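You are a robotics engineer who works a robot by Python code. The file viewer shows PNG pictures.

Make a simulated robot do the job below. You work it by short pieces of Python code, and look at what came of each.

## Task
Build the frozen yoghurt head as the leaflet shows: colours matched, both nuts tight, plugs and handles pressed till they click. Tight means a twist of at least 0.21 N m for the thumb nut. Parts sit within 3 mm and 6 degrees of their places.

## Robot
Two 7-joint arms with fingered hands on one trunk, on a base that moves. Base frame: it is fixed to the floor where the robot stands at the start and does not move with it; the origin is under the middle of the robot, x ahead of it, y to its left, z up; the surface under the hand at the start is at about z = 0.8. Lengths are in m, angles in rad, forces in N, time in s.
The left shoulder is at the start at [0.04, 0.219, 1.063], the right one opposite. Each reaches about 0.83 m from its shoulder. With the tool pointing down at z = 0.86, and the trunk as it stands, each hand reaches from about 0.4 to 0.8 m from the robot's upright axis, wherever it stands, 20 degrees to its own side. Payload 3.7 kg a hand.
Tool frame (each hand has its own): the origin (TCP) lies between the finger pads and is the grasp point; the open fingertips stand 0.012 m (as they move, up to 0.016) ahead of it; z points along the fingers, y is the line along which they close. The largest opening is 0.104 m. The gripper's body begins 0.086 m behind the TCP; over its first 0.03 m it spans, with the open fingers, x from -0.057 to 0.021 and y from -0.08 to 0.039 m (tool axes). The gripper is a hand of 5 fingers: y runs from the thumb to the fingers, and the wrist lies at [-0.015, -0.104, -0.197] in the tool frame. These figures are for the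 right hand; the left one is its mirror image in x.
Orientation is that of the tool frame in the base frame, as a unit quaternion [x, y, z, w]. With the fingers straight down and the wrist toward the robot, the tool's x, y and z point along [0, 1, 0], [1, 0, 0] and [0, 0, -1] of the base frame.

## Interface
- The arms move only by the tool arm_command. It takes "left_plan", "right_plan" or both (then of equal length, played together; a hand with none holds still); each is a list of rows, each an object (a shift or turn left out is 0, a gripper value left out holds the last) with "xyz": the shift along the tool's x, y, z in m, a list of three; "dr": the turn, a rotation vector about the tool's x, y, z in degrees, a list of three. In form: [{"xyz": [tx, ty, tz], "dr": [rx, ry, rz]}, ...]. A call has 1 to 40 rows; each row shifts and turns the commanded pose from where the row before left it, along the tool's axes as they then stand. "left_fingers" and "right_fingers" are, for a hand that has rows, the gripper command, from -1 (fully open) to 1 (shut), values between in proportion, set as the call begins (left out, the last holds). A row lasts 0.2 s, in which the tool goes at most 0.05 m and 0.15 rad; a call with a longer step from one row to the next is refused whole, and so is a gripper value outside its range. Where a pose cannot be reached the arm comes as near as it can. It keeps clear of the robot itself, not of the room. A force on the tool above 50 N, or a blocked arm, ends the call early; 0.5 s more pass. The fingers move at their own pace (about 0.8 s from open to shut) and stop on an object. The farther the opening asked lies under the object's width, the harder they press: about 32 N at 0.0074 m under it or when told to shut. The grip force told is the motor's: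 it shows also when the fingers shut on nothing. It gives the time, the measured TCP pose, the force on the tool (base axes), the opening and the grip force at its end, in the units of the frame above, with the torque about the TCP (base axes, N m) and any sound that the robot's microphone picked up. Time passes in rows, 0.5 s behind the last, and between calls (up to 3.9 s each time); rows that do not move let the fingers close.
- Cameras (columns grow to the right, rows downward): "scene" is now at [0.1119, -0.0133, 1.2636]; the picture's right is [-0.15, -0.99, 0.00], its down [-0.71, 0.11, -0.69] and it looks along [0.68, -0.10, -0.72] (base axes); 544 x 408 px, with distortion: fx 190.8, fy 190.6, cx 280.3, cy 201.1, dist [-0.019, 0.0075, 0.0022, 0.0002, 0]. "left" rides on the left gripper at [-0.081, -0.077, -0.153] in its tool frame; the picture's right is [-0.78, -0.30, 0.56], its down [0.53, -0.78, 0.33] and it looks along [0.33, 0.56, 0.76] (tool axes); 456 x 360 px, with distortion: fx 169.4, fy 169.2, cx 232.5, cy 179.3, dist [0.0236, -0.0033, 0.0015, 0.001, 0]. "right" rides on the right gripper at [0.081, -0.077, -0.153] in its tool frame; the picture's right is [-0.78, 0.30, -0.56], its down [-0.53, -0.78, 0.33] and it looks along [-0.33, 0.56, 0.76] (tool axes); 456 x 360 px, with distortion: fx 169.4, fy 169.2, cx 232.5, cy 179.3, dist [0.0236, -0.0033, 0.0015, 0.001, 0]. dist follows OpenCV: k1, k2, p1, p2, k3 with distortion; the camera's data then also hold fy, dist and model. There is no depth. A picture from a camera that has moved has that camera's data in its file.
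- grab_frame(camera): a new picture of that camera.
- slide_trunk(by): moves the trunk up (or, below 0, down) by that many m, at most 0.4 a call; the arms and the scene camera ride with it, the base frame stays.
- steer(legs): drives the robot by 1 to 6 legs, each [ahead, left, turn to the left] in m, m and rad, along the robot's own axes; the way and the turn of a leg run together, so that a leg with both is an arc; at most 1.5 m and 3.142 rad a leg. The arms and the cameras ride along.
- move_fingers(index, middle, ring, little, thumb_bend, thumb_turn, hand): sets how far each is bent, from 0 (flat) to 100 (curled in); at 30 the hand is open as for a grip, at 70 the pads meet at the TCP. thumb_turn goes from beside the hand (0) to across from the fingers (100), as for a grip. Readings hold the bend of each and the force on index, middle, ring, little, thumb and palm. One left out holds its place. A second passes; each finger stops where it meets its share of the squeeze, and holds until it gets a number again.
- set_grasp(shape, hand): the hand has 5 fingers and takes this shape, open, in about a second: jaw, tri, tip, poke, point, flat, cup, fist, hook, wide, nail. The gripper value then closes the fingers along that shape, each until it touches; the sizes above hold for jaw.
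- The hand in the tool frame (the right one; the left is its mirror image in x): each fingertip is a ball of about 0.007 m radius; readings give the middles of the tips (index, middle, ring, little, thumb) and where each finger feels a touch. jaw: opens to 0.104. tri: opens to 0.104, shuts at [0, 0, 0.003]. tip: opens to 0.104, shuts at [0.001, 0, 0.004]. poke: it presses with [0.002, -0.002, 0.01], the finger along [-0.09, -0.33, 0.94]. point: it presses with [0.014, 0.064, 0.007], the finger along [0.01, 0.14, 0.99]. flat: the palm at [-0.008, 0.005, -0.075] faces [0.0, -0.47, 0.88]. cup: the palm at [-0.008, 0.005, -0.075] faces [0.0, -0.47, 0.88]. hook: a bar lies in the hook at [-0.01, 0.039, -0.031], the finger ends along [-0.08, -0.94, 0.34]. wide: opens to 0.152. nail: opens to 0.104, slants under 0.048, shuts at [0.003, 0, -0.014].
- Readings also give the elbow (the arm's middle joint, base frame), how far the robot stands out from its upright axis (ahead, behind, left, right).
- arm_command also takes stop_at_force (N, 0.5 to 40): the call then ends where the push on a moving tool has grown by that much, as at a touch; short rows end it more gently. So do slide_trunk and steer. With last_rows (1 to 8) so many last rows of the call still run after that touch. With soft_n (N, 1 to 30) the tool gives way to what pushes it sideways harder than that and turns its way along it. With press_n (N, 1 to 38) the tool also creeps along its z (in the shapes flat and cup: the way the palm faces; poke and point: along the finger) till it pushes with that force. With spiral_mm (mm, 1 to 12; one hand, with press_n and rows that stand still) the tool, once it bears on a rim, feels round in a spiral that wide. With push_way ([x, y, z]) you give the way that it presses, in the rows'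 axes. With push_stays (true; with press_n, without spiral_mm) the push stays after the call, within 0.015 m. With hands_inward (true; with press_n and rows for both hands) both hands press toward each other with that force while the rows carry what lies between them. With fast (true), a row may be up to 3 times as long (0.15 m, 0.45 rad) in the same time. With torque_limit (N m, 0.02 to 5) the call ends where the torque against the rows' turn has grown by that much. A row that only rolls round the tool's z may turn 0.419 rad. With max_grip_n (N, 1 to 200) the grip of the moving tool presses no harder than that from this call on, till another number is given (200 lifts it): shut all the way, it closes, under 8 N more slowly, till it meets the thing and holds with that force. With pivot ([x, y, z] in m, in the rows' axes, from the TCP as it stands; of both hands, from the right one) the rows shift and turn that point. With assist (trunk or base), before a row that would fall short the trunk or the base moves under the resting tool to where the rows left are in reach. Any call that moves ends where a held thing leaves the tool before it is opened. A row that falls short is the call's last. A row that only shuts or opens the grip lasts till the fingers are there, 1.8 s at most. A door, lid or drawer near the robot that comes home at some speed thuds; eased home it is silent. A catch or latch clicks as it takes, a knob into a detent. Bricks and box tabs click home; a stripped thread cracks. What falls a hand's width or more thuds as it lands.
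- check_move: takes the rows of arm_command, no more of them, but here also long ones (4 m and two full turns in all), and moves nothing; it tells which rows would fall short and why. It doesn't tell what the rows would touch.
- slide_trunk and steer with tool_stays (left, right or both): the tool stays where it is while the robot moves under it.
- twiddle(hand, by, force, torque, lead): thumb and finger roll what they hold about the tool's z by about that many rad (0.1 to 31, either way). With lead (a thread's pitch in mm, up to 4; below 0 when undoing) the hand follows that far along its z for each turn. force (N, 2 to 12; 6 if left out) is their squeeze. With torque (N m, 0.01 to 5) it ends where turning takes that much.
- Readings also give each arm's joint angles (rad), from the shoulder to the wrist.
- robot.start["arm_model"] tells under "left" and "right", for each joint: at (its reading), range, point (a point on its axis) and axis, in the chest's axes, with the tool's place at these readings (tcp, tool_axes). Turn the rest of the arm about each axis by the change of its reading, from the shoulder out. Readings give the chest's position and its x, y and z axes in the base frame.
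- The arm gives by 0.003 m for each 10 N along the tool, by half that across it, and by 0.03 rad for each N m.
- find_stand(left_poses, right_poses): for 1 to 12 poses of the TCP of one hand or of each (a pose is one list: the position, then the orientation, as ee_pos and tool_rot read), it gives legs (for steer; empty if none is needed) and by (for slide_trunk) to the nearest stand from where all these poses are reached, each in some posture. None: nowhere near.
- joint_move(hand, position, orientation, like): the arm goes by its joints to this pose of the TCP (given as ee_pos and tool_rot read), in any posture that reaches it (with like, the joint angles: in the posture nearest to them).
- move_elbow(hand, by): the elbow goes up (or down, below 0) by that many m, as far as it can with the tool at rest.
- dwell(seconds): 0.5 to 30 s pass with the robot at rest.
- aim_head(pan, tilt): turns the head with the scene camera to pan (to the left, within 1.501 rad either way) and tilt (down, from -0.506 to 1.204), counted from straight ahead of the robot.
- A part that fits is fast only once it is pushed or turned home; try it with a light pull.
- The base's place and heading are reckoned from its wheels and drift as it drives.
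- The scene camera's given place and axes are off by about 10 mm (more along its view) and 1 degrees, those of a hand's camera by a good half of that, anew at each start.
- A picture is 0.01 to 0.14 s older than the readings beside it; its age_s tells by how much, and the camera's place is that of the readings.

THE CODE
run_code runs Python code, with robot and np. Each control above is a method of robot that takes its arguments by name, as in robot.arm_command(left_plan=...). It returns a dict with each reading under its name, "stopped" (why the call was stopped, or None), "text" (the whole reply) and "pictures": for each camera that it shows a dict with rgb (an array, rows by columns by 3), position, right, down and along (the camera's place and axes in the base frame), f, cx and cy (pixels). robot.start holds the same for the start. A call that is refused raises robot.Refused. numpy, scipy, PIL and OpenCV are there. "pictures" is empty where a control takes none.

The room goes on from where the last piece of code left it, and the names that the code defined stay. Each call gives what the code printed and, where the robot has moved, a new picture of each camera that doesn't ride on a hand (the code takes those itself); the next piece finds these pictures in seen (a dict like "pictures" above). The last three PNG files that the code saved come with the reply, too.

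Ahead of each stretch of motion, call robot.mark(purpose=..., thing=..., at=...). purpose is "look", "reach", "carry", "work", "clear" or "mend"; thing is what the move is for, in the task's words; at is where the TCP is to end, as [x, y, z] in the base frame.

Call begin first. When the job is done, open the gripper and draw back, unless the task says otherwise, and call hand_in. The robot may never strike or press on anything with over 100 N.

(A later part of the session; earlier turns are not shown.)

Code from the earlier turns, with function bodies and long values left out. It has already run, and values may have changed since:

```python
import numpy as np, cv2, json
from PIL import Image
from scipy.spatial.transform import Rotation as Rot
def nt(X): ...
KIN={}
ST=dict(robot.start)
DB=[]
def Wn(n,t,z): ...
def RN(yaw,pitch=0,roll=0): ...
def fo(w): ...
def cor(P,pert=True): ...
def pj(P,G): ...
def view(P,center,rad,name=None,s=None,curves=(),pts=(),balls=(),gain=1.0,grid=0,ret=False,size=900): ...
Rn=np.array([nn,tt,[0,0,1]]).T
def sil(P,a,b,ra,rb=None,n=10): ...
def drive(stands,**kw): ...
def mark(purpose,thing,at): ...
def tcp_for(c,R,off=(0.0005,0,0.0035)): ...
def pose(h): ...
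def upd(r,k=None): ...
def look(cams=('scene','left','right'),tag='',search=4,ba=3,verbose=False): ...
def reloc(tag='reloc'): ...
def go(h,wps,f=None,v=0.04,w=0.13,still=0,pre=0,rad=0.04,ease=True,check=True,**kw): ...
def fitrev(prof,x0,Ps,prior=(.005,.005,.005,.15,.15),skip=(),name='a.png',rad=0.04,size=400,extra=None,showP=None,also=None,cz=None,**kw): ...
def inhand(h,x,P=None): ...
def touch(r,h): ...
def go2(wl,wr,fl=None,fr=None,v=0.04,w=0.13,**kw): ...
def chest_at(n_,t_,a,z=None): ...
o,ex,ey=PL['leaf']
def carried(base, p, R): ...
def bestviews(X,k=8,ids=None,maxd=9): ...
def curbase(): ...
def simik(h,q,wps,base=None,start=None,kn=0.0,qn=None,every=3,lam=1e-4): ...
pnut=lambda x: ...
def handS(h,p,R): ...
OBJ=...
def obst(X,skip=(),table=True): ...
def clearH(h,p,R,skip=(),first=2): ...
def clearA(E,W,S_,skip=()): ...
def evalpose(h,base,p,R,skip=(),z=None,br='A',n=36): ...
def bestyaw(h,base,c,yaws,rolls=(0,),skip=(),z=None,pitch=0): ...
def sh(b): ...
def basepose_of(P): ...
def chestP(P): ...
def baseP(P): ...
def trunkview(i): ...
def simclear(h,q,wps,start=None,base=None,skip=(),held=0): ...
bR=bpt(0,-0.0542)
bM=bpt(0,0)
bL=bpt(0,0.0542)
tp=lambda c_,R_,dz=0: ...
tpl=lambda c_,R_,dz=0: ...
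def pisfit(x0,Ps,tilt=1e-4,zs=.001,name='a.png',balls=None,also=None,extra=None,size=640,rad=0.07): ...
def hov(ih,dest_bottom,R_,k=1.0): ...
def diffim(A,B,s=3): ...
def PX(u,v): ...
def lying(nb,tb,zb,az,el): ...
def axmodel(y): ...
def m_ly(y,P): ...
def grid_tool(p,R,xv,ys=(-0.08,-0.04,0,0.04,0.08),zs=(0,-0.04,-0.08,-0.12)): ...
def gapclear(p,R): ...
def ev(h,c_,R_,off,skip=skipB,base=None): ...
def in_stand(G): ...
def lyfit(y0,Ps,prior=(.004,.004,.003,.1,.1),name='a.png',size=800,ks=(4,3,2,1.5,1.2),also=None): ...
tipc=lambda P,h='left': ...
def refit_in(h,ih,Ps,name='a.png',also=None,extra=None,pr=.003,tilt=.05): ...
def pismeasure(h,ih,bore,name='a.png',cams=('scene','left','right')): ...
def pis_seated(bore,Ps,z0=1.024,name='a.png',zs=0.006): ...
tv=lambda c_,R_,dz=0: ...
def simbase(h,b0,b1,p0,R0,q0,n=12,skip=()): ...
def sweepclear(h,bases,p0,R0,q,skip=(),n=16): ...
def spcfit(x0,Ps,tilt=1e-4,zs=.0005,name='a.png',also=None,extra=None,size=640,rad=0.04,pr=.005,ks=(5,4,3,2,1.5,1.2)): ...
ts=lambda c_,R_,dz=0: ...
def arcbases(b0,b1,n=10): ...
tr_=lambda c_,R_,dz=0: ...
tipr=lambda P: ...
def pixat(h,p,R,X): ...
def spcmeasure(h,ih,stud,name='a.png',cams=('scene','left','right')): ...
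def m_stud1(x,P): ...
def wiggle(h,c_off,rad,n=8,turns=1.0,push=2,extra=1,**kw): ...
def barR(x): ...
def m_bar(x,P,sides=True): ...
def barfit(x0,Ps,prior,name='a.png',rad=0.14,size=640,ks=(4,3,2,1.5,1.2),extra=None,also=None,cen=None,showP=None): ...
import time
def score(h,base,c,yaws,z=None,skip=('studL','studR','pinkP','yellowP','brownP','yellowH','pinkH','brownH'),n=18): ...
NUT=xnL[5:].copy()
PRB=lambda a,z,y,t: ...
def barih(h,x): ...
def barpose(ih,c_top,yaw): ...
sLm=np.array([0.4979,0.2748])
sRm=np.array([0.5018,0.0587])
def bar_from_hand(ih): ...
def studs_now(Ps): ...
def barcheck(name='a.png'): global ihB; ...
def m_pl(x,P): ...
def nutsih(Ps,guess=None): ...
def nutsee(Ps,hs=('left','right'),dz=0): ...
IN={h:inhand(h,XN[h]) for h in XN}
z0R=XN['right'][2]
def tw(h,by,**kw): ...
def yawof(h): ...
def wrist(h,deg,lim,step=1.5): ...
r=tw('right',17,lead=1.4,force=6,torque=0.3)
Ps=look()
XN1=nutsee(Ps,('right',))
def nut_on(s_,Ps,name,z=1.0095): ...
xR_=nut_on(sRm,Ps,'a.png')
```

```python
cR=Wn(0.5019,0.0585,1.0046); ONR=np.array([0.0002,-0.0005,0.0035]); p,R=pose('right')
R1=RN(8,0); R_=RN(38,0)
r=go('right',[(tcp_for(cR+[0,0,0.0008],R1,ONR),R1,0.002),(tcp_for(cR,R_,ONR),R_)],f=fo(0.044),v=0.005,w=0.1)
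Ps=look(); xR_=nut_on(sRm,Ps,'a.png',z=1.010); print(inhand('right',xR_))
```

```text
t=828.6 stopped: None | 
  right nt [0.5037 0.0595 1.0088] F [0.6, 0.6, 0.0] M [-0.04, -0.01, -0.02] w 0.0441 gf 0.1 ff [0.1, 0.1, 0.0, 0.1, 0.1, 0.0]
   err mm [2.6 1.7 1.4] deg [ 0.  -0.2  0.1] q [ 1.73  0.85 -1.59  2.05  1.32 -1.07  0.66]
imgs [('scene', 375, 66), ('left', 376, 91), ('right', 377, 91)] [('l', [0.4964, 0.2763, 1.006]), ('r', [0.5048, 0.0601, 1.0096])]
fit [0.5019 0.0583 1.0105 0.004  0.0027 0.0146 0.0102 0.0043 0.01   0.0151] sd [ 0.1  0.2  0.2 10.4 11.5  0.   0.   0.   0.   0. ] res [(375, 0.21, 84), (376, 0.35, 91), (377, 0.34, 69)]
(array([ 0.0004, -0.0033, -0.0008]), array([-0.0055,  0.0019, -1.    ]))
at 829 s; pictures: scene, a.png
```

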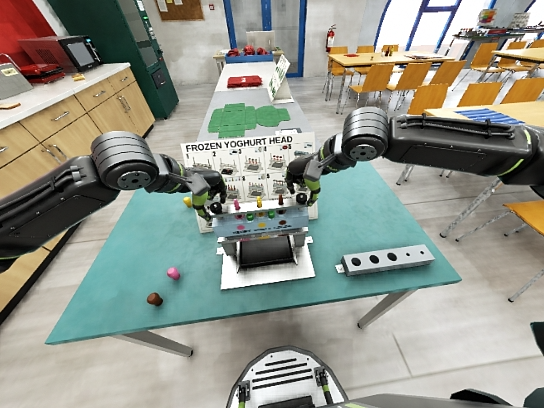

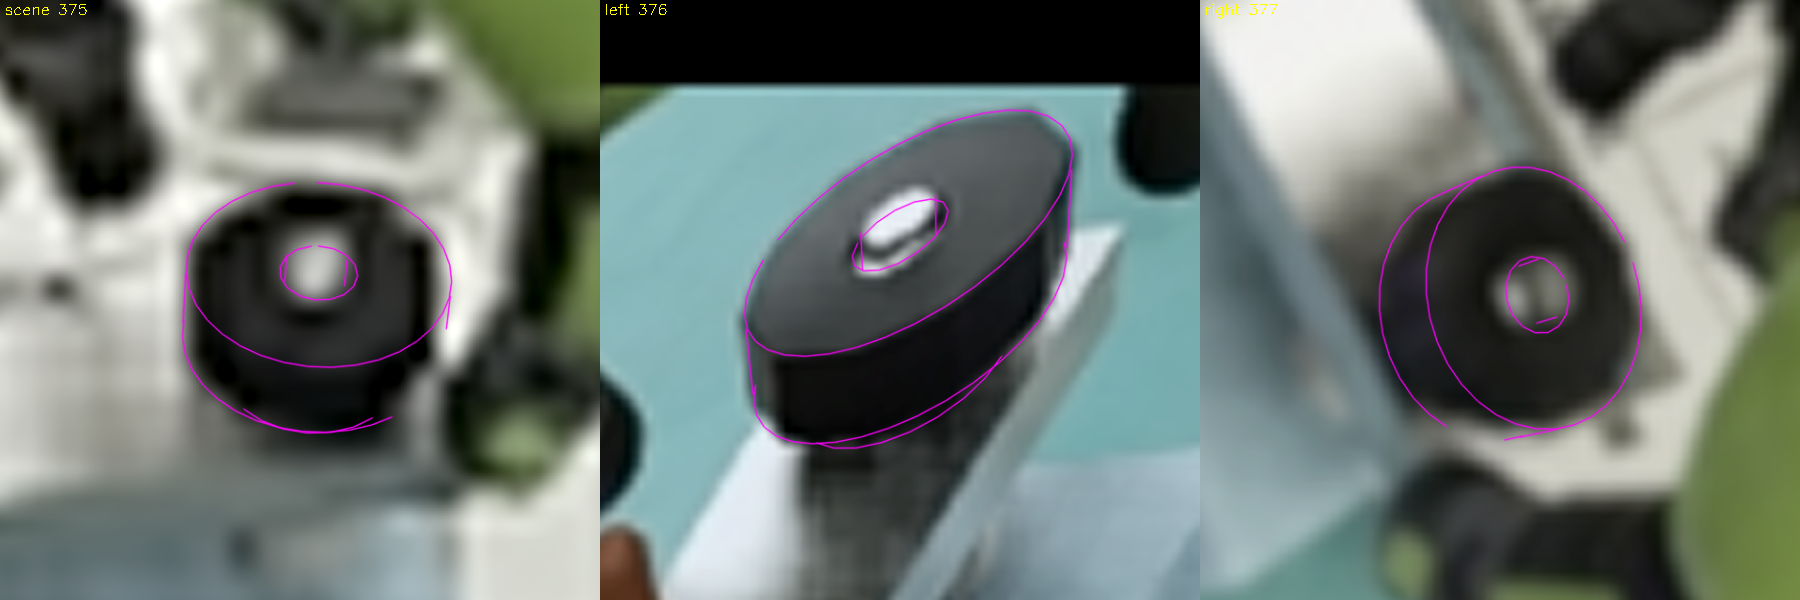

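```python
r=go('right',[(tcp_for(cR+[0,0,0.0003],R_,ONR),R_)],f=fo(0.036),v=0.003)
r=go('right',[],f=1,still=5,max_grip_n=200); print(touch(r,'right'))
r=wrist('right',36,0.33)
```

```text
t=829.7 stopped: None | 
  right nt [0.5037 0.0592 1.0085] F [-0.2, -0.1, 0.8] M [0.01, 0.04, 0.02] w 0.0367 gf 0.1 ff [0.0, 0.1, 0.0, 0.1, 0.0, 0.0]
   err mm [2.5 1.1 0.3] deg [ 0.  -0.2  0.1] q [ 1.72  0.86 -1.6   2.06  1.32 -1.07  0.67]
t=831.5 stopped: None | 
  right nt [0.5039 0.059  1.0084] F [-1.7, -0.5, 0.2] M [0.01, 0.0, -0.05] w 0.0213 gf 31.8 ff [28.7, 0.1, 0.0, 0.1, 30.4, 0.1]
['right_touch: [[0.0006, 0.0135, 0.0033], -, -, -, [0.0001, -0.0152, 0.0031]]']
t=838.7 stopped: None | 
  right nt [0.5038 0.0586 1.0083] F [-3.5, -0.5, -0.4] M [0.01, -0.04, 0.16] w 0.02 gf 31.9 ff [28.1, 0.0, 0.0, 0.1, 30.7, 0.1]
  turned 35.4 ['right_touch: [[0.0003, 0.0127, 0.0028], -, -, -, [0.0012, -0.0154, 0.0025]]'] [[0.0004, 0.0169, 0.0036], [0.0011, -0.0201, 0.0035]] None
at 839 s; pictures: scene
```

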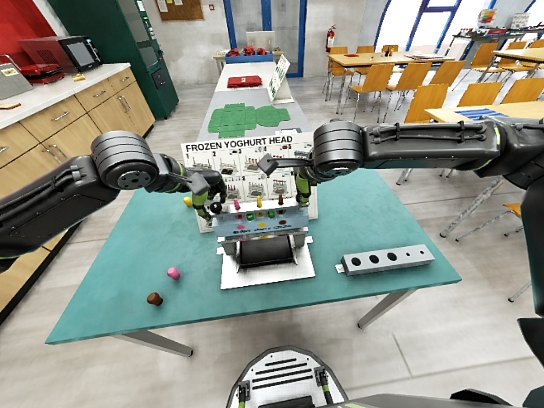

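```python
p,R=pose('right'); R2=RN(yawof('right')-30,0); XL,rL=handS('left',*pose('left')); XR,rR=handS('right',p,R2); print((np.linalg.norm(XR[:,None]-XL[None],axis=2)-rL-rR[:,None]).min(),clearH('right',p,R2,('studR',)))
r=wrist('right',30,0.17)
```

```text
0.04969468709158943 (np.float64(0.030211671619912724), 'brownP')
t=843.0 stopped: None | 
  right nt [0.504  0.0591 1.0082] F [-3.9, -0.2, -0.1] M [0.0, 0.01, 0.29] w 0.0196 gf 32.2 ff [28.3, 0.0, 0.0, 0.0, 31.7, 0.0]
  turned 30.2 ['right_touch: [[0.0001, 0.0138, 0.0034], -, -, -, [0.0002, -0.0149, 0.0027]]'] [[0.0004, 0.0169, 0.0036], [-0.0011, -0.0197, 0.0029]] None
at 843 s; pictures: scene
```

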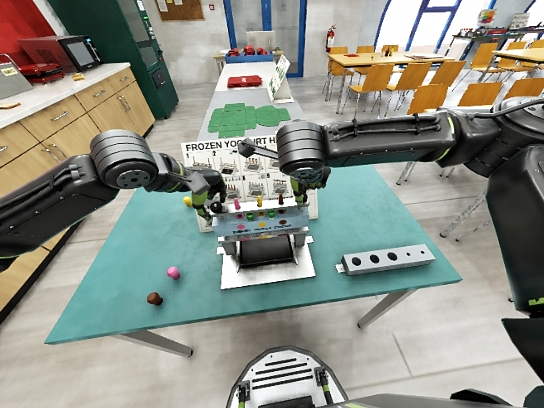

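```python
r=wrist('right',10,0.08,step=1.0); print(r['right_joint angles'])
r=upd(robot.dwell(seconds=0.5)); print(r['right_moment'])
```

```text
t=845.2 stopped: None | 
  right nt [0.504  0.0589 1.0082] F [-3.8, -0.5, 0.6] M [0.02, 0.05, 0.28] w 0.0196 gf 32.3 ff [28.6, 0.0, 0.0, 0.0, 31.0, 0.0]
  turned 9.9 ['right_touch: [[-0.0002, 0.0129, 0.0029], -, -, -, [-0.0002, -0.0154, 0.0027]]'] [[0.0004, 0.0169, 0.0036], [0.0004, -0.0191, 0.0032]] None
[1.88, 0.447, -1.766, 1.969, 1.269, -1.777, 2.145]
[0.0, 0.0, 0.28]
at 846 s; pictures: scene
```

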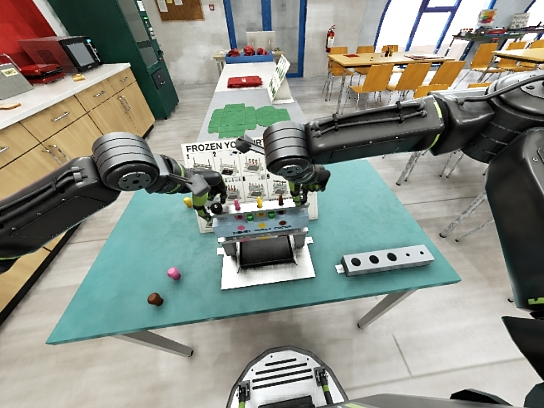

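```python
mark('clear','right thumb nut',pose('right')[0]+[0,0,0.06])
r=go('right',[],f=fo(0.044),still=3); print(r.get('heard'))
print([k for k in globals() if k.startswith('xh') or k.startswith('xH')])
HP={'pink':(0.4263,0.433),'brown':(0.357,0.46),'yellow':(0.7176,0.4586)}
rowsI=[]
for k,v in HP.items():
    c=Wn(*v,0.823); bv=bestviews(c,14); print(k,bv)
    sel=[]; 
    for _,i,_c in bv:
        if all(np.linalg.norm(cor(DB[i])['position']-cor(DB[j])['position'])>0.05 for j in sel): sel.append(i)
    sel=(sel+[339,294,288,351])[:4]
    rowsI.append(np.hstack([cv2.putText(cv2.resize(view(DB[i],c,max(8,int(175*0.04/np.linalg.norm(cor(DB[i])['position']-c))),size=420,gain=1.3),(420,420)),str(i),(5,20),0,0.7,(255,255,0),2) for i in sel]))
Image.fromarray(np.vstack(rowsI)).save('a.png')
```

```text
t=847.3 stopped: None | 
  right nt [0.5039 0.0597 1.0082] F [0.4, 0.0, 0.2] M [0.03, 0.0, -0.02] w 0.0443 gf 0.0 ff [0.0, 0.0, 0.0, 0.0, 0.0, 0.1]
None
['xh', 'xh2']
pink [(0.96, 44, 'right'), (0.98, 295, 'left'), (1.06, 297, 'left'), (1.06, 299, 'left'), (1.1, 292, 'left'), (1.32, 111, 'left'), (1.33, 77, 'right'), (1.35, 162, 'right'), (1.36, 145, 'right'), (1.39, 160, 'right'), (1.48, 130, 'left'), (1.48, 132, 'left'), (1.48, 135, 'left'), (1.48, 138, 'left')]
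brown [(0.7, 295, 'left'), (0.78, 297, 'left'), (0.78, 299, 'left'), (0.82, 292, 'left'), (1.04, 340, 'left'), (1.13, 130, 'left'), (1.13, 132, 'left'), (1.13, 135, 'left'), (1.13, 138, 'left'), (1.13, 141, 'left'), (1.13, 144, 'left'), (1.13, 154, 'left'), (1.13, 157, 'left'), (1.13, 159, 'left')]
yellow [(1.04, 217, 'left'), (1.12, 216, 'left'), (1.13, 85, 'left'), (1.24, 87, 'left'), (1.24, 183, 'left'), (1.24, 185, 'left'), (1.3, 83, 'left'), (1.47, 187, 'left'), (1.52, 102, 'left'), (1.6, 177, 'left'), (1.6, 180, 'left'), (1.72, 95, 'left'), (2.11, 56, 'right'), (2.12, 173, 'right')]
at 847 s; pictures: scene, a.png
```

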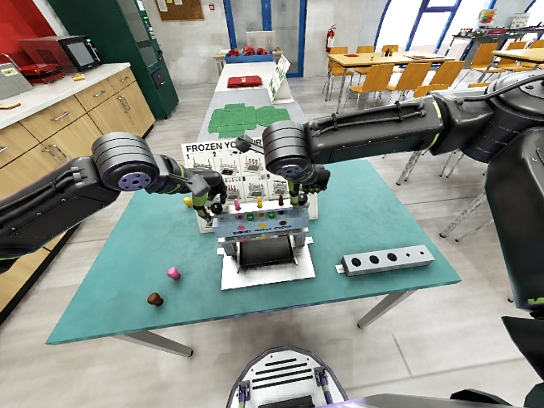

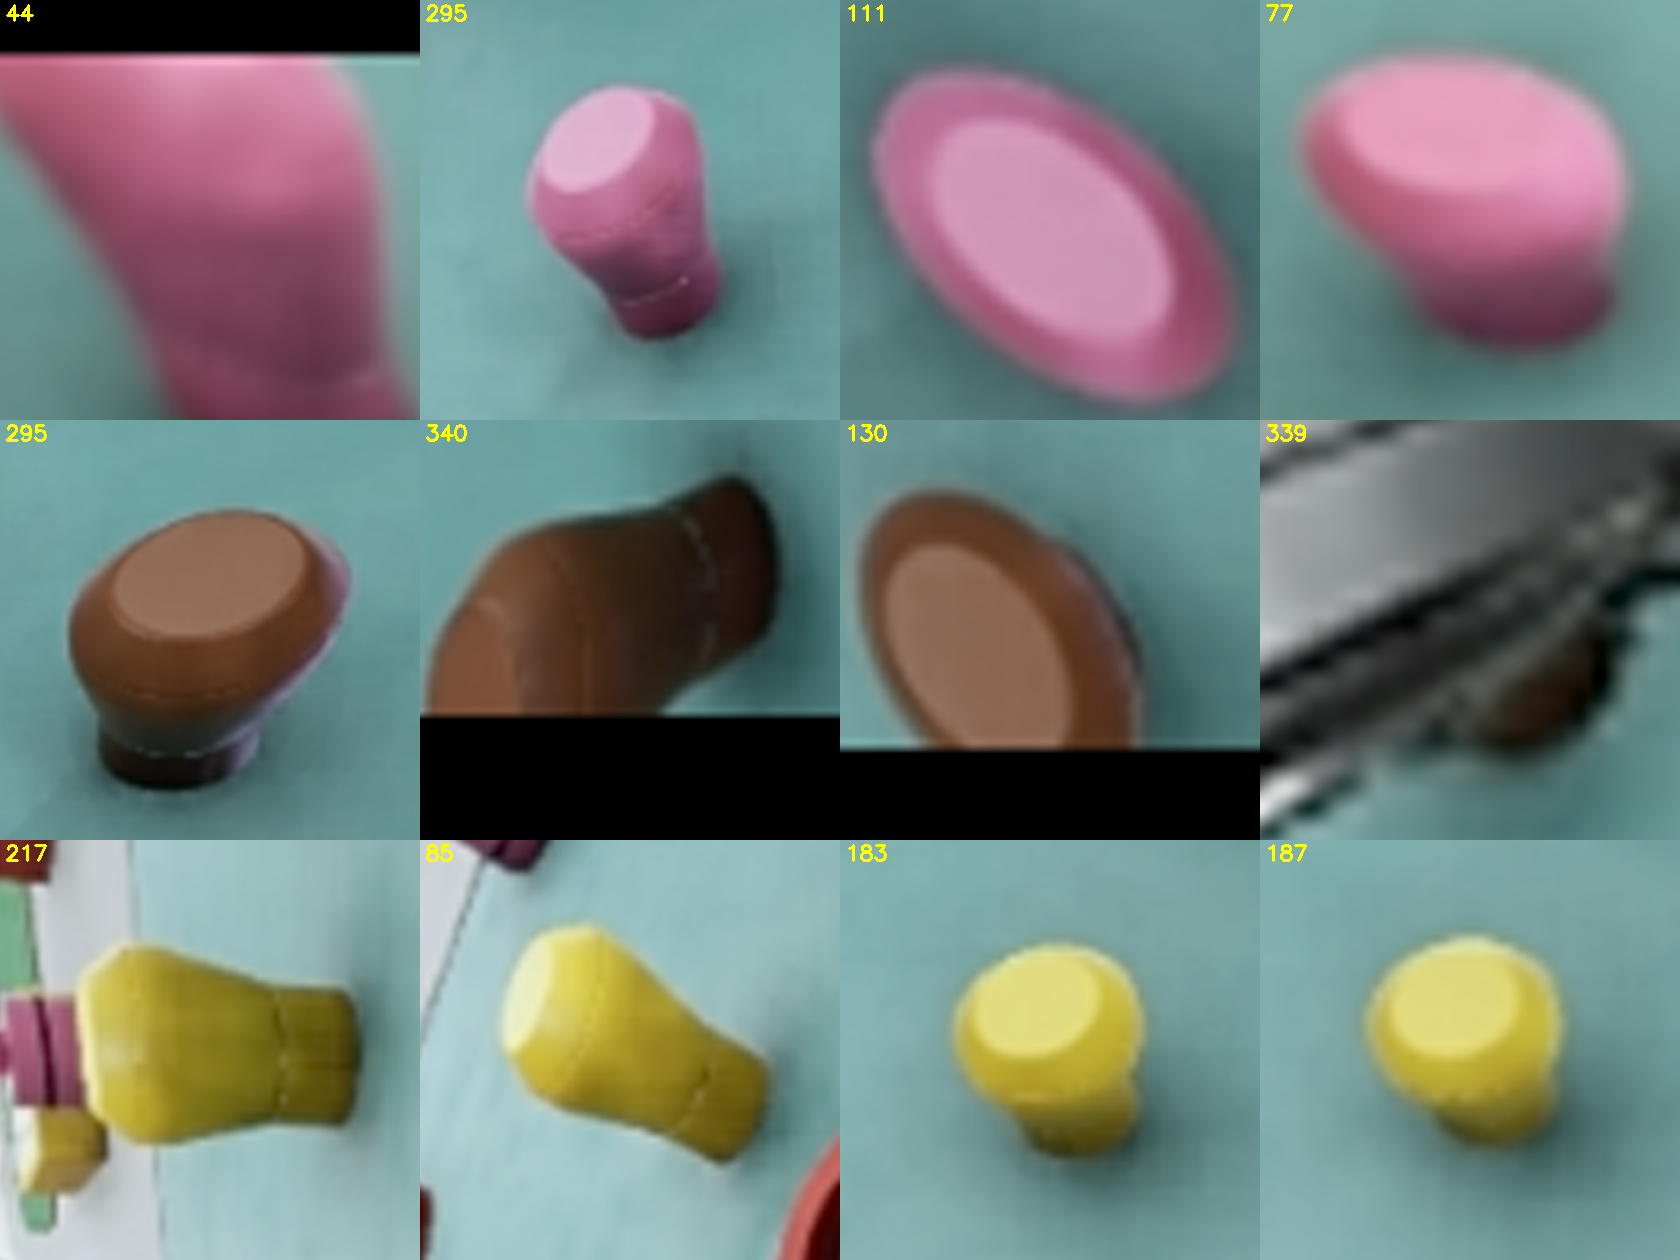

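```python
ph2=lambda x:[(0,0),(x[5],0),(x[6],-x[7]),(x[8],-x[9]),(x[8],-x[10]),(0,-x[10])]
HG=np.array([0.0095,0.0138,0.009,0.0095,0.031,0.043])
xhY=fitrev(ph2,np.r_[0.7176,0.4586,0.8445,0,0,HG],[DB[i] for i in (217,85,183,187,339,294)],prior=[.002,.002,.002,1e-5,1e-5]+[.002]*6,name='a.png',rad=0.04,size=420,ks=(4,3,2,1.5,1.2))
HG=xhY[5:].copy()
xhP=fitrev(ph2,np.r_[0.4263,0.433,xhY[2],0,0,HG],[DB[i] for i in (295,292,334,351,375,294)],prior=[.003,.003,.001,1e-5,1e-5]+[1e-5]*6,name='b.png',rad=0.04,size=420,ks=(5,4,3,2,1.5,1.2))
xhB=fitrev(ph2,np.r_[0.357,0.46,xhY[2],0,0,HG],[DB[i] for i in (295,292,340,351,375,294)],prior=[.004,.004,.001,1e-5,1e-5]+[1e-5]*6,name='c.png',rad=0.04,size=420,ks=(7,5,4,3,2,1.5,1.2))
```

```text
fit [ 0.7173  0.4584  0.8433 -0.      0.      0.0091  0.0139  0.0083  0.0098  0.0297  0.0423] sd [0.1 0.  0.1 0.  0.  0.1 0.1 0.2 0.1 0.3 0.3] res [(217, 0.2, 123), (85, 0.2, 124), (183, 0.33, 107), (187, 0.37, 99), (339, 0.18, 129), (294, 0.21, 128)]
fit [ 0.426   0.434   0.8419 -0.     -0.      0.0091  0.0139  0.0083  0.0098  0.0297  0.0423] sd [0.1 0.1 0.1 0.  0.  0.  0.  0.  0.  0.  0. ] res [(295, 0.22, 123), (292, 0.26, 118), (334, 0.25, 72), (351, 0.21, 129), (375, 0.19, 129), (294, 0.13, 129)]
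fit [ 0.3597  0.464   0.8423 -0.      0.      0.0091  0.0139  0.0083  0.0098  0.0297  0.0423] sd [0.  0.1 0.1 0.  0.  0.  0.  0.  0.  0.  0. ] res [(295, 0.47, 103), (292, 0.36, 97), (340, 0.24, 75), (351, 0.18, 128), (375, 0.18, 128), (294, 0.16, 128)]
at 847 s; pictures: a.png, b.png, c.png
```

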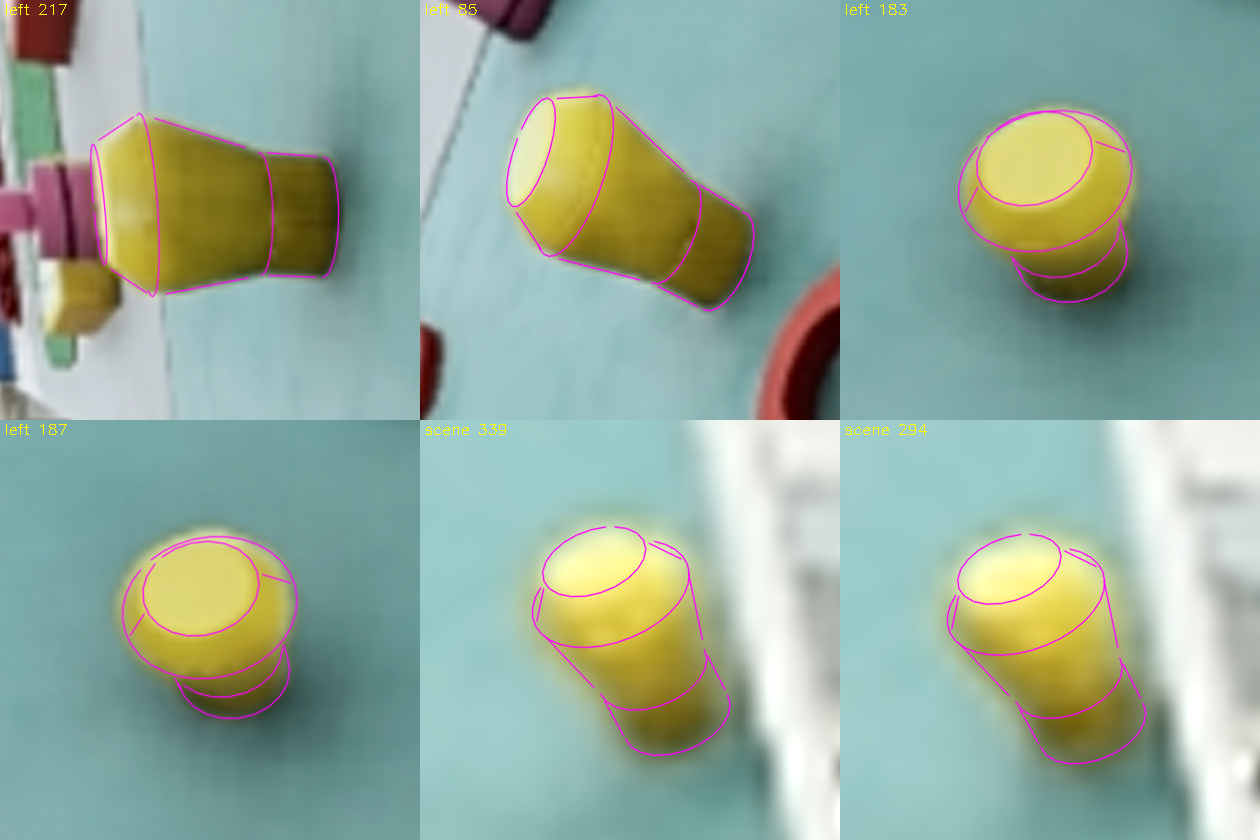

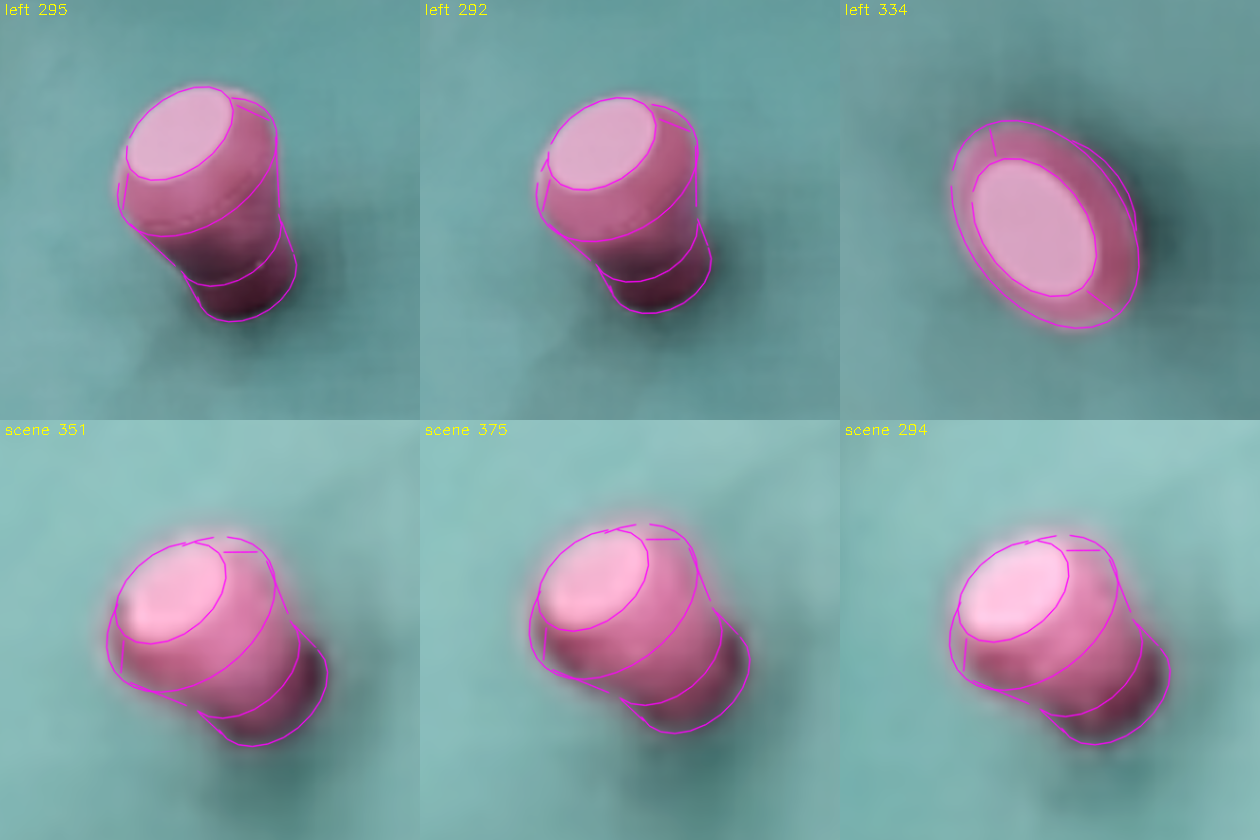

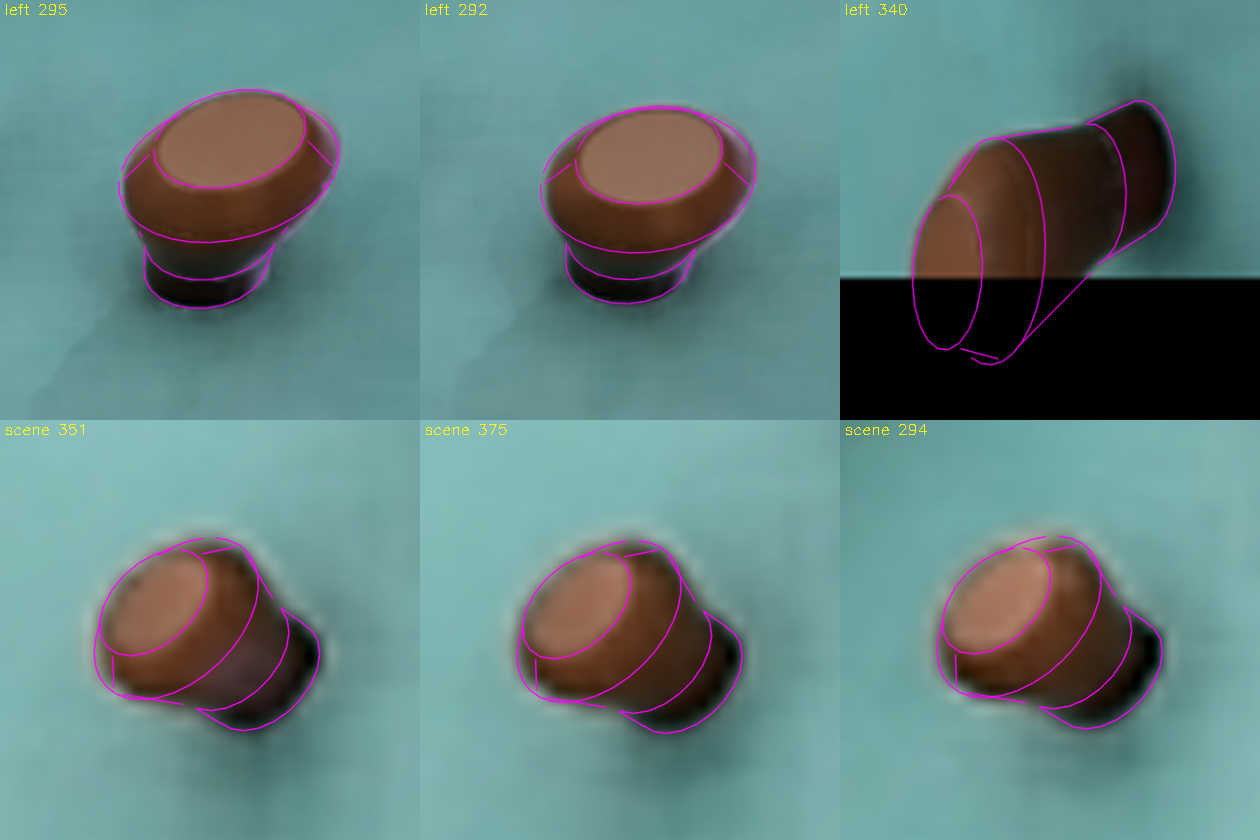

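```python
HH=0.0423; OH=np.array([0.0002,-0.001,0.0035]); ZG=0.8108
OBJ['pinkH']=(xhP[0],xhP[1],0.014,0.843); OBJ['brownH']=(xhB[0],xhB[1],0.014,0.843); OBJ['yellowH']=(xhY[0],xhY[1],0.014,0.843)
OBJ['studL']=(0.498,0.275,0.015,1.013); OBJ['studR']=(0.5018,0.0587,0.015,1.013)
th_=lambda c,R_,dz=0:(tcp_for(c+[0,0,dz],R_,OH),R_)
cHB=Wn(xhB[0],xhB[1],ZG); cHP=Wn(xhP[0],xhP[1],ZG); cHY=Wn(xhY[0],xhY[1],ZG)
ql=np.array(ST['left_joint angles']); qr=np.array(ST['right_joint angles']); p,R=pose('right'); pl,Rl=pose('left')
w1=[(pl+[0,0,0.028],Rl,0.012),(Wn(0.48,0.37,1.03),RN(-40,0))]
q1=simclear('left',ql,w1,skip=('studL',))
for yaw in (-65,-50,-35,-20):
    R_=RN(yaw,0); w2=[(Wn(0.42,0.44,0.92),R_,0.04),th_(cHB,R_,0.06)+(0.012,),th_(cHB,R_)]
    print(yaw,end=''); simclear('left',q1,w2,start=w1[-1],skip=('brownH',))
OBSR=(Wn(0.535,-0.03,1.05),RN(58,14))
wr=[(p+[0,0,0.028],R,0.012),(Wn(0.515,0.01,1.05),RN(5,4)),OBSR]; simclear('right',qr,wr,skip=('studR',))
print([pixat('right',*OBSR,b_+[0,0,0.06]) for b_ in (bR,bM,bL)])
```

```text
j2max 1.10 err 0.000 marg j4 0.43 hand pinkP 0.031 arm pinkP 0.177 end [1.29, 1.1, -0.99, 2.04, 1.49, -1.28, 0.18]
-65  j2max 1.58 err 0.000 marg j4 0.40 hand pinkH 0.025 arm table 0.160 end [0.72, 1.51, -1.22, 2.03, 1.86, -0.67, -0.96]
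-50  j2max 1.64 err 0.000 marg j4 0.31 hand pinkH 0.023 arm table 0.161 end [0.73, 1.56, -1.29, 2.13, 1.58, -0.5, -0.5]
-35  j2max 1.68 err 0.000 marg j4 0.21 hand pinkH 0.019 arm table 0.163 end [0.74, 1.59, -1.35, 2.22, 1.06, -0.45, 0.18]
-20  j2max 1.67 err 0.000 marg j4 0.12 hand pinkH 0.018 arm table 0.167 end [0.74, 1.58, -1.39, 2.3, 0.59, -0.57, 0.82]
  j2max 1.14 err 0.000 marg j6 0.21 hand brownP 0.023 arm brownP 0.150 end [1.74, 1.14, -1.6, 1.85, 1.97, -0.82, -0.38]
[(array([180., 131.]), 0.275), (array([174., 106.]), 0.316), (array([169.,  86.]), 0.36)]
at 847 s; pictures: none, as the robot has not moved
```

```python
RODS={'brown':np.r_[nt(bR)[:2]],'yellow':np.r_[nt(bM)[:2]],'pink':np.r_[nt(bL)[:2]]}
def simq(h,q,wps,start,base):
    o_=simik(h,q,wps,start=start,base=base); rg=KIN[h]['rg']; m=np.minimum(o_[:,:7]-rg[:,0],rg[:,1]-o_[:,:7]).min()
    return o_[-1,:7],o_[:,1].max(),o_[:,7].max(),m
def after(base,p,R):
    c0,R0b=chest_at(*curbase()); c1,R1b=chest_at(*base); return c1+R1b@R0b.T@(p-c0),R1b@R0b.T@R
res=[]; t0=time.time()
for base in [(n_,t_,a) for n_ in(0.0,0.04) for t_ in(0.15,0.2,0.25) for a in(2,10,18)]:
    st_=after(base,*w1[-1]); best=None
    for yaw in(-60,-45,-30):
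        R_=RN(yaw,0); w2=[(Wn(0.41,0.45,0.90),R_,0.04),th_(cHB,R_,0.055)+(0.012,),th_(cHB,R_)]
        q_,j2,er,m=simq('left',q1,w2,st_,base)
        if best is None or min(1.55-j2,m)>best[0]: best=(round(min(1.55-j2,m),2),yaw,round(j2,2),round(m,2))
    print(base,best,'yellow',score('left',base,(0.7173,0.4584,0.811),(-30,-15,0)),'brown rod',score('left',base,(0.5,0.1125,1.05),(-45,-30)),round(time.time()-t0))
```

```text
(0.0, 0.15, 2) (np.float64(0.1), -60, np.float64(1.45), np.float64(0.47)) yellow (-1, None) brown rod (np.float64(0.74), -45) 0
(0.0, 0.15, 10) (np.float64(0.34), -60, np.float64(1.21), np.float64(0.47)) yellow (-1, None) brown rod (np.float64(0.55), -45) 0
(0.0, 0.15, 18) (np.float64(0.45), -60, np.float64(1.1), np.float64(0.47)) yellow (-1, None) brown rod (np.float64(0.37), -45) 1
(0.0, 0.2, 2) (np.float64(0.19), -60, np.float64(1.36), np.float64(0.42)) yellow (-1, None) brown rod (np.float64(0.59), -45) 1
(0.0, 0.2, 10) (np.float64(0.42), -60, np.float64(1.13), np.float64(0.47)) yellow (-1, None) brown rod (np.float64(0.41), -45) 1
(0.0, 0.2, 18) (np.float64(0.45), -60, np.float64(1.1), np.float64(0.47)) yellow (-1, None) brown rod (np.float64(0.23), -45) 2
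(0.0, 0.25, 2) (np.float64(0.31), -60, np.float64(1.24), np.float64(0.35)) yellow (np.float64(-0.1), -15) brown rod (np.float64(0.44), -45) 2
(0.0, 0.25, 10) (np.float64(0.45), -60, np.float64(1.1), np.float64(0.46)) yellow (-1, None) brown rod (np.float64(0.25), -45) 2
(0.0, 0.25, 18) (np.float64(0.45), -60, np.float64(1.1), np.float64(0.47)) yellow (-1, None) brown rod (np.float64(0.07), -45) 2
(0.04, 0.15, 2) (np.float64(-0.03), -60, np.float64(1.58), np.float64(0.38)) yellow (np.float64(0.15), -15) brown rod (np.float64(0.73), -45) 3
(0.04, 0.15, 10) (np.float64(0.22), -60, np.float64(1.33), np.float64(0.47)) yellow (-1, None) brown rod (np.float64(0.61), -45) 3
(0.04, 0.15, 18) (np.float64(0.45), -60, np.float64(1.1), np.float64(0.47)) yellow (-1, None) brown rod (np.float64(0.44), -45) 3
(0.04, 0.2, 2) (np.float64(0.07), -60, np.float64(1.48), np.float64(0.29)) yellow (np.float64(0.24), -15) brown rod (np.float64(0.63), -45) 4
(0.04, 0.2, 10) (np.float64(0.31), -60, np.float64(1.24), np.float64(0.38)) yellow (np.float64(-0.05), -15) brown rod (np.float64(0.46), -45) 4
(0.04, 0.2, 18) (np.float64(0.45), -60, np.float64(1.1), np.float64(0.47)) yellow (-1, None) brown rod (np.float64(0.29), -45) 4
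(0.04, 0.25, 2) (np.float64(0.2), -60, np.float64(1.35), np.float64(0.21)) yellow (np.float64(0.29), -15) brown rod (np.float64(0.47), -45) 5
(0.04, 0.25, 10) (np.float64(0.31), -60, np.float64(1.13), np.float64(0.31)) yellow (np.float64(-0.01), -15) brown rod (np.float64(0.3), -45) 5
(0.04, 0.25, 18) (np.float64(0.42), -60, np.float64(1.1), np.float64(0.42)) yellow (-1, None) brown rod (np.float64(0.14), -45) 5
at 847 s; pictures: none, as the robot has not moved
```

```python
def rodpose(k,R_,dz=0): return tcp_for(Wn(*RODS[k],1.0135+(ZG-0.8005)+dz),R_,OH),R_
def to_rod(k,R_,via): return via+[(rodpose(k,R_,0.045)[0]+Rn@np.array([0,0.05,0.012]),R_,0.03),rodpose(k,R_,0.032)+(0.012,),rodpose(k,R_,0.017)]
def fullsim(base,yb=-60,yy=-18,yp=-45,yr=-33,verbose=False):
    st_=after(base,*w1[-1]); q=q1; out=[]; Rb_,Ry_,Rp_,Rr_=RN(yb),RN(yy),RN(yp),RN(yr)
    legs=[([(Wn(0.41,0.46,0.91),Rb_,0.04),th_(cHB,Rb_,0.055)+(0.012,),th_(cHB,Rb_)],('brownH',)),
     (to_rod('brown',Rr_,[th_(cHB,Rb_,0.06)+(0.02,),(Wn(0.46,0.40,1.02),RN(-48),0.06),(Wn(0.49,0.27,1.085),Rr_,0.04)])+[rodpose('brown',Rr_)],('brownH','brownP')),
     ([rodpose('brown',Rr_,0.06)+(0.015,),(Wn(0.52,0.33,1.08),RN(-25),0.06),(Wn(0.64,0.47,0.97),Ry_,0.06),th_(cHY,Ry_,0.06)+(0.015,),th_(cHY,Ry_)],('brownP','yellowH')),
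     (to_rod('yellow',Rr_,[th_(cHY,Ry_,0.05)+(0.02,),(Wn(0.63,0.46,0.98),Ry_,0.06),(Wn(0.52,0.33,1.085),Rr_,0.05)])+[rodpose('yellow',Rr_)],('yellowH','yellowP')),
     ([rodpose('yellow',Rr_,0.06)+(0.015,),(Wn(0.49,0.37,1.06),RN(-40),0.06),(Wn(0.45,0.43,0.92),Rp_,0.04),th_(cHP,Rp_,0.055)+(0.012,),th_(cHP,Rp_)],('yellowP','pinkH','brownH')),
     (to_rod('pink',Rr_,[th_(cHP,Rp_,0.05)+(0.02,),(Wn(0.47,0.39,1.03),RN(-40),0.06)])+[rodpose('pink',Rr_)],('pinkH','pinkP','brownH'))]
    for w_,sk in legs:
        if verbose: simclear('left',q,w_,start=st_,base=base,skip=sk)
        q,j2,er,m=simq('left',q,w_,st_,base); out.append('%.2f/%.2f/%.3f'%(j2,m,er)); st_=w_[-1][:2]
    return out
for base in [(0.04,0.25,2),(0.055,0.25,2),(0.05,0.27,0),(0.06,0.24,4),(0.05,0.28,2)]: print(base,fullsim(base))
fullsim((0.05,0.26,2),verbose=True)
```

```text
(0.04, 0.25, 2) ['1.35/0.21/0.000', '1.35/0.20/0.000', '0.73/0.38/0.000', '0.73/0.49/0.000', '1.12/0.31/0.000', '1.12/0.30/0.000']
(0.055, 0.25, 2) ['1.39/0.16/0.000', '1.39/0.15/0.000', '0.76/0.39/0.000', '0.76/0.46/0.000', '1.15/0.26/0.000', '1.15/0.24/0.000']
(0.05, 0.27, 0) ['1.36/0.13/0.000', '1.37/0.12/0.000', '0.76/0.37/0.000', '0.76/0.45/0.000', '1.13/0.24/0.000', '1.13/0.23/0.000']
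(0.06, 0.24, 4) ['1.37/0.18/0.000', '1.38/0.17/0.000', '0.74/0.38/0.000', '0.74/0.48/0.000', '1.14/0.27/0.000', '1.14/0.26/0.000']
(0.05, 0.28, 2) ['1.28/0.15/0.000', '1.28/0.13/0.000', '0.68/0.30/0.000', '0.68/0.47/0.000', '1.05/0.26/0.000', '1.04/0.25/0.000']
  j2max 1.34 err 0.000 marg j4 0.17 hand table 0.026 arm table 0.160 end [0.74, 1.3, -1.26, 2.27, 1.16, -0.7, -0.13]
  j2max 1.34 err 0.000 marg j4 0.15 hand table 0.026 arm studL 0.145 end [1.52, -0.02, -1.31, 1.58, 1.0, -1.45, 0.94]
  j2max 0.73 err 0.000 marg j2 0.36 hand leaf 0.022 arm leaf 0.076 end [1.15, 0.43, -1.21, 0.93, 1.08, -0.84, 0.13]
  j2max 0.73 err 0.000 marg j6 0.47 hand leaf 0.022 arm leaf 0.076 end [1.5, 0.14, -1.29, 1.74, 1.02, -1.47, 0.93]
  j2max 1.11 err 0.000 marg j4 0.27 hand table 0.026 arm studL 0.154 end [0.81, 1.08, -1.25, 2.17, 0.9, -0.84, 0.31]
  j2max 1.11 err 0.000 marg j4 0.26 hand table 0.026 arm table 0.160 end [1.46, 0.3, -1.23, 1.87, 1.04, -1.49, 0.88]
at 847 s; pictures: none, as the robot has not moved
```

```python
B11=(0.045,0.255,2.0)
for OBSR in [(Wn(0.55,-0.01,1.05),RN(55,14)),(Wn(0.56,0.0,1.05),RN(50,14)),(Wn(0.57,-0.02,1.04),RN(60,14))]:
    pre=carried(B11,*OBSR); wr=[(p+[0,0,0.028],R,0.012),(Wn(0.52,0.0,1.05),RN(0,4)),pre]; q_=simclear('right',qr,wr,skip=('studR',))
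    XR,rR=handS('right',*OBSR); XL,rL=handS('left',*rodpose('brown',RN(-33),0.01)); print('   gap',(np.linalg.norm(XR[:,None]-XL[None],axis=2)-rL-rR[:,None]).min(),[pixat('right',*OBSR,b_+[0,0,0.06]) for b_ in (bR,bL)]); sweepclear('right',arcbases(curbase(),B11),*pre,q_,n=2)
```

```text
j2max 1.28 err 0.000 marg j6 0.21 hand brownP 0.023 arm brownP 0.150 end [1.76, 1.28, -1.63, 1.72, 2.12, -0.91, -0.62]
   gap 0.06080237453089386 [(array([167., 138.]), 0.252), (array([154.,  87.]), 0.334)]
  sweep right hand 0.067 studR arm 0.225 studR end [ 0.55 -0.01  1.05] nmax 0.55
  j2max 1.26 err 0.000 marg j6 0.21 hand brownP 0.023 arm brownP 0.150 end [1.77, 1.26, -1.64, 1.76, 2.01, -0.85, -0.46]
   gap 0.05803164217275643 [(array([154., 145.]), 0.235), (array([134.,  85.]), 0.313)]
  sweep right hand 0.068 studR arm 0.215 studR end [0.56 0.   1.05] nmax 0.56
  j2max 1.24 err 0.000 marg j6 0.21 hand brownP 0.023 arm brownP 0.150 end [1.69, 1.21, -1.59, 1.56, 2.22, -0.99, -0.82]
   gap 0.07434962518579931 [(array([162., 123.]), 0.254), (array([155.,  76.]), 0.342)]
  sweep right hand 0.082 studR arm 0.228 studR end [ 0.57 -0.02  1.04] nmax 0.57
at 847 s; pictures: none, as the robot has not moved
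```

```python
OBSR=(Wn(0.555,-0.01,1.05),RN(52,14)); pre=carried(B11,*OBSR)
wr=[(p+[0,0,0.028],R,0.012),(Wn(0.52,0.0,1.05),RN(0,4)),pre]
w1=[(pl+[0,0,0.028],Rl,0.012),(Wn(0.475,0.335,1.035),RN(-45,0))]
mark('clear','thumb nuts',w1[-1][0])
r=go2(w1,wr,v=0.025,w=0.12)
mark('reach','brown handle',cHB)
r=upd(robot.set_grasp(shape='tri',hand='left'))
r=drive([B11]); Ps=reloc()
```

```text
t=851.0 stopped: None | 
  left nt [0.4747 0.3343 1.0351] F [-0.1, -0.6, 0.0] M [0.02, 0.01, 0.0] w 0.0443 gf 0.1 ff [0.1, 0.1, 0.0, 0.0, 0.0, 0.1]
  right nt [ 0.5476 -0.1206  1.0505] F [0.6, 0.1, -1.1] M [0.0, -0.01, 0.02] w 0.0443 gf 0.1 ff [0.0, 0.0, 0.0, 0.0, 0.1, 0.0]
  q [ 1.31  1.01 -0.99  2.06  1.49 -1.32  0.19] [ 1.76  1.3  -1.62  1.75  2.06 -0.88 -0.55]
legs [[0.008 0.106 0.007]]
t=854.0 stopped: None | 
  left nt [0.4786 0.4466 1.0354] F [-0.5, 0.3, -0.5] M [0.01, 0.06, 0.01] w 0.0973 gf 0.0 ff [0.0, 0.1, 0.0, 0.1, 0.1, 0.1]
  right nt [ 0.5537 -0.0091  1.0501] F [0.4, 0.5, 0.1] M [0.02, 0.01, 0.0] w 0.0445 gf 0.0 ff [0.0, 0.1, 0.0, 0.0, 0.0, 0.1]
base nt [0.0439 0.2584 0.    ] 2.3345700819395163
BA pts 241 obs 27539 median px 0.11 >1.5px 3
  scene [-3.5 -2.2 13.3] [ 0.21 -1.19  0.43] sd [0.2 0.2 0.2] [0.02 0.02 0.02]
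  left [-0.8 -2.5 16.4] [-0.58  0.54 -0.12] sd [0.2 0.2 0.2] [0.02 0.02 0.02]
  right [ -0.9  -4.  -13.5] [0.11 0.09 0.67] sd [0.2 0.2 0.2] [0.02 0.02 0.02]
  stop 10 [ 0.0106  0.0012 -0.0774] sd [0.0002 0.0003 0.0005]
  stop 11 [ 0.0096  0.0002 -0.0776] sd [0.0004 0.0006 0.001 ]
imgs [378, 379, 380] [88, 113, 116] [30, 4, 11] drift [-0.0009 -0.001  -0.0002] base nt [0.0434 0.2572 0.    ] 2.323785791212524
at 864 s; pictures: scene
```

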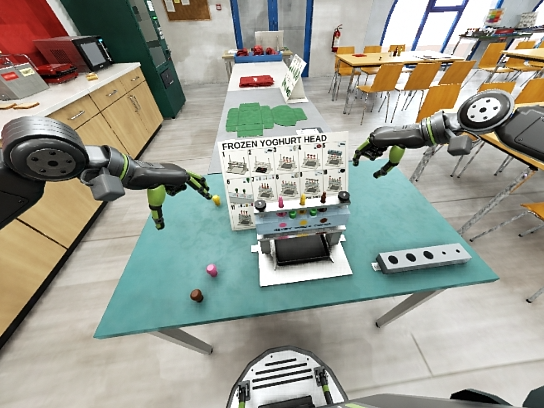

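```python
def rect(P,u0,u1,v0,v1,s=4000):
    U,V=np.meshgrid(np.arange(u0,u1,1/s),np.arange(v0,v1,1/s)); X=o+U.reshape(-1,1)*ex+V.reshape(-1,1)*ey; uv=pj(cor(P),X).astype(np.float32)
    return cv2.remap(P['rgb'],uv[:,0].reshape(U.shape),uv[:,1].reshape(U.shape),cv2.INTER_CUBIC)
print(nt(o),Rn.T@ex,Rn.T@ey)
sg=1 if ey[2]<0 else -1
for u in(-0.16,0.0,0.15):
    print(u,bestviews(o+u*ex+sg*0.11*ey,8))
```

```text
[0.6549 0.1791 0.9356] [ 0.0282 -0.9996  0.    ] [0.5005 0.0141 0.8656]
-0.16 []
0.0 []
0.15 []
at 864 s; pictures: none, as the robot has not moved
```

```python
def leafscore(P,u,v):
    Q=cor(P); X=o+u*ex+v*ey; d=X-Q['position']; z=d@Q['along']
    if z<0.05: return 0
    uv=pj(Q,X); H,W=P['rgb'].shape[:2]
    if not(15<uv[0]<W-15 and 15<uv[1]<H-15): return 0
    a=pj(Q,X+0.001*ex)-uv; b=pj(Q,X+0.001*ey)-uv; return float(np.linalg.svd(np.c_[a,b])[1][-1])
cands=sorted([(round(leafscore(P,-0.05,-0.10),2),P['id']) for P in (DB.values() if isinstance(DB,dict) else DB)],reverse=True)[:40]; print(cands)
ids=[]
for s_,i in cands:
    if all(np.linalg.norm(cor(DB[i])['position']-cor(DB[j])['position'])>0.06 for j in ids): ids.append(i)
print(ids)
Image.fromarray(np.vstack([cv2.putText(np.ascontiguousarray(rect(DB[i],-0.214,0.214,-0.153,-0.05,3600)[::-1]),str(i),(5,25),0,0.9,(255,0,0),2) for i in ids[:4]])).save('a.png')
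```

```text
[(0.86, 206), (0.71, 203), (0.65, 42), (0.65, 40), (0.64, 349), (0.64, 346), (0.64, 343), (0.61, 50), (0.59, 340), (0.57, 44), (0.54, 89), (0.54, 47), (0.53, 99), (0.53, 56), (0.5, 107), (0.5, 31), (0.49, 230), (0.49, 227), (0.48, 221), (0.48, 53), (0.47, 286), (0.46, 374), (0.46, 247), (0.46, 244), (0.46, 224), (0.46, 201), (0.46, 175), (0.46, 173), (0.46, 77), (0.46, 74), (0.45, 145), (0.45, 29), (0.44, 283), (0.44, 280), (0.43, 376), (0.43, 373), (0.43, 370), (0.43, 367), (0.43, 308), (0.43, 241)]
[206, 42, 349, 50, 89, 31, 230, 53, 201, 74, 145, 29, 308]
at 864 s; pictures: a.png
```

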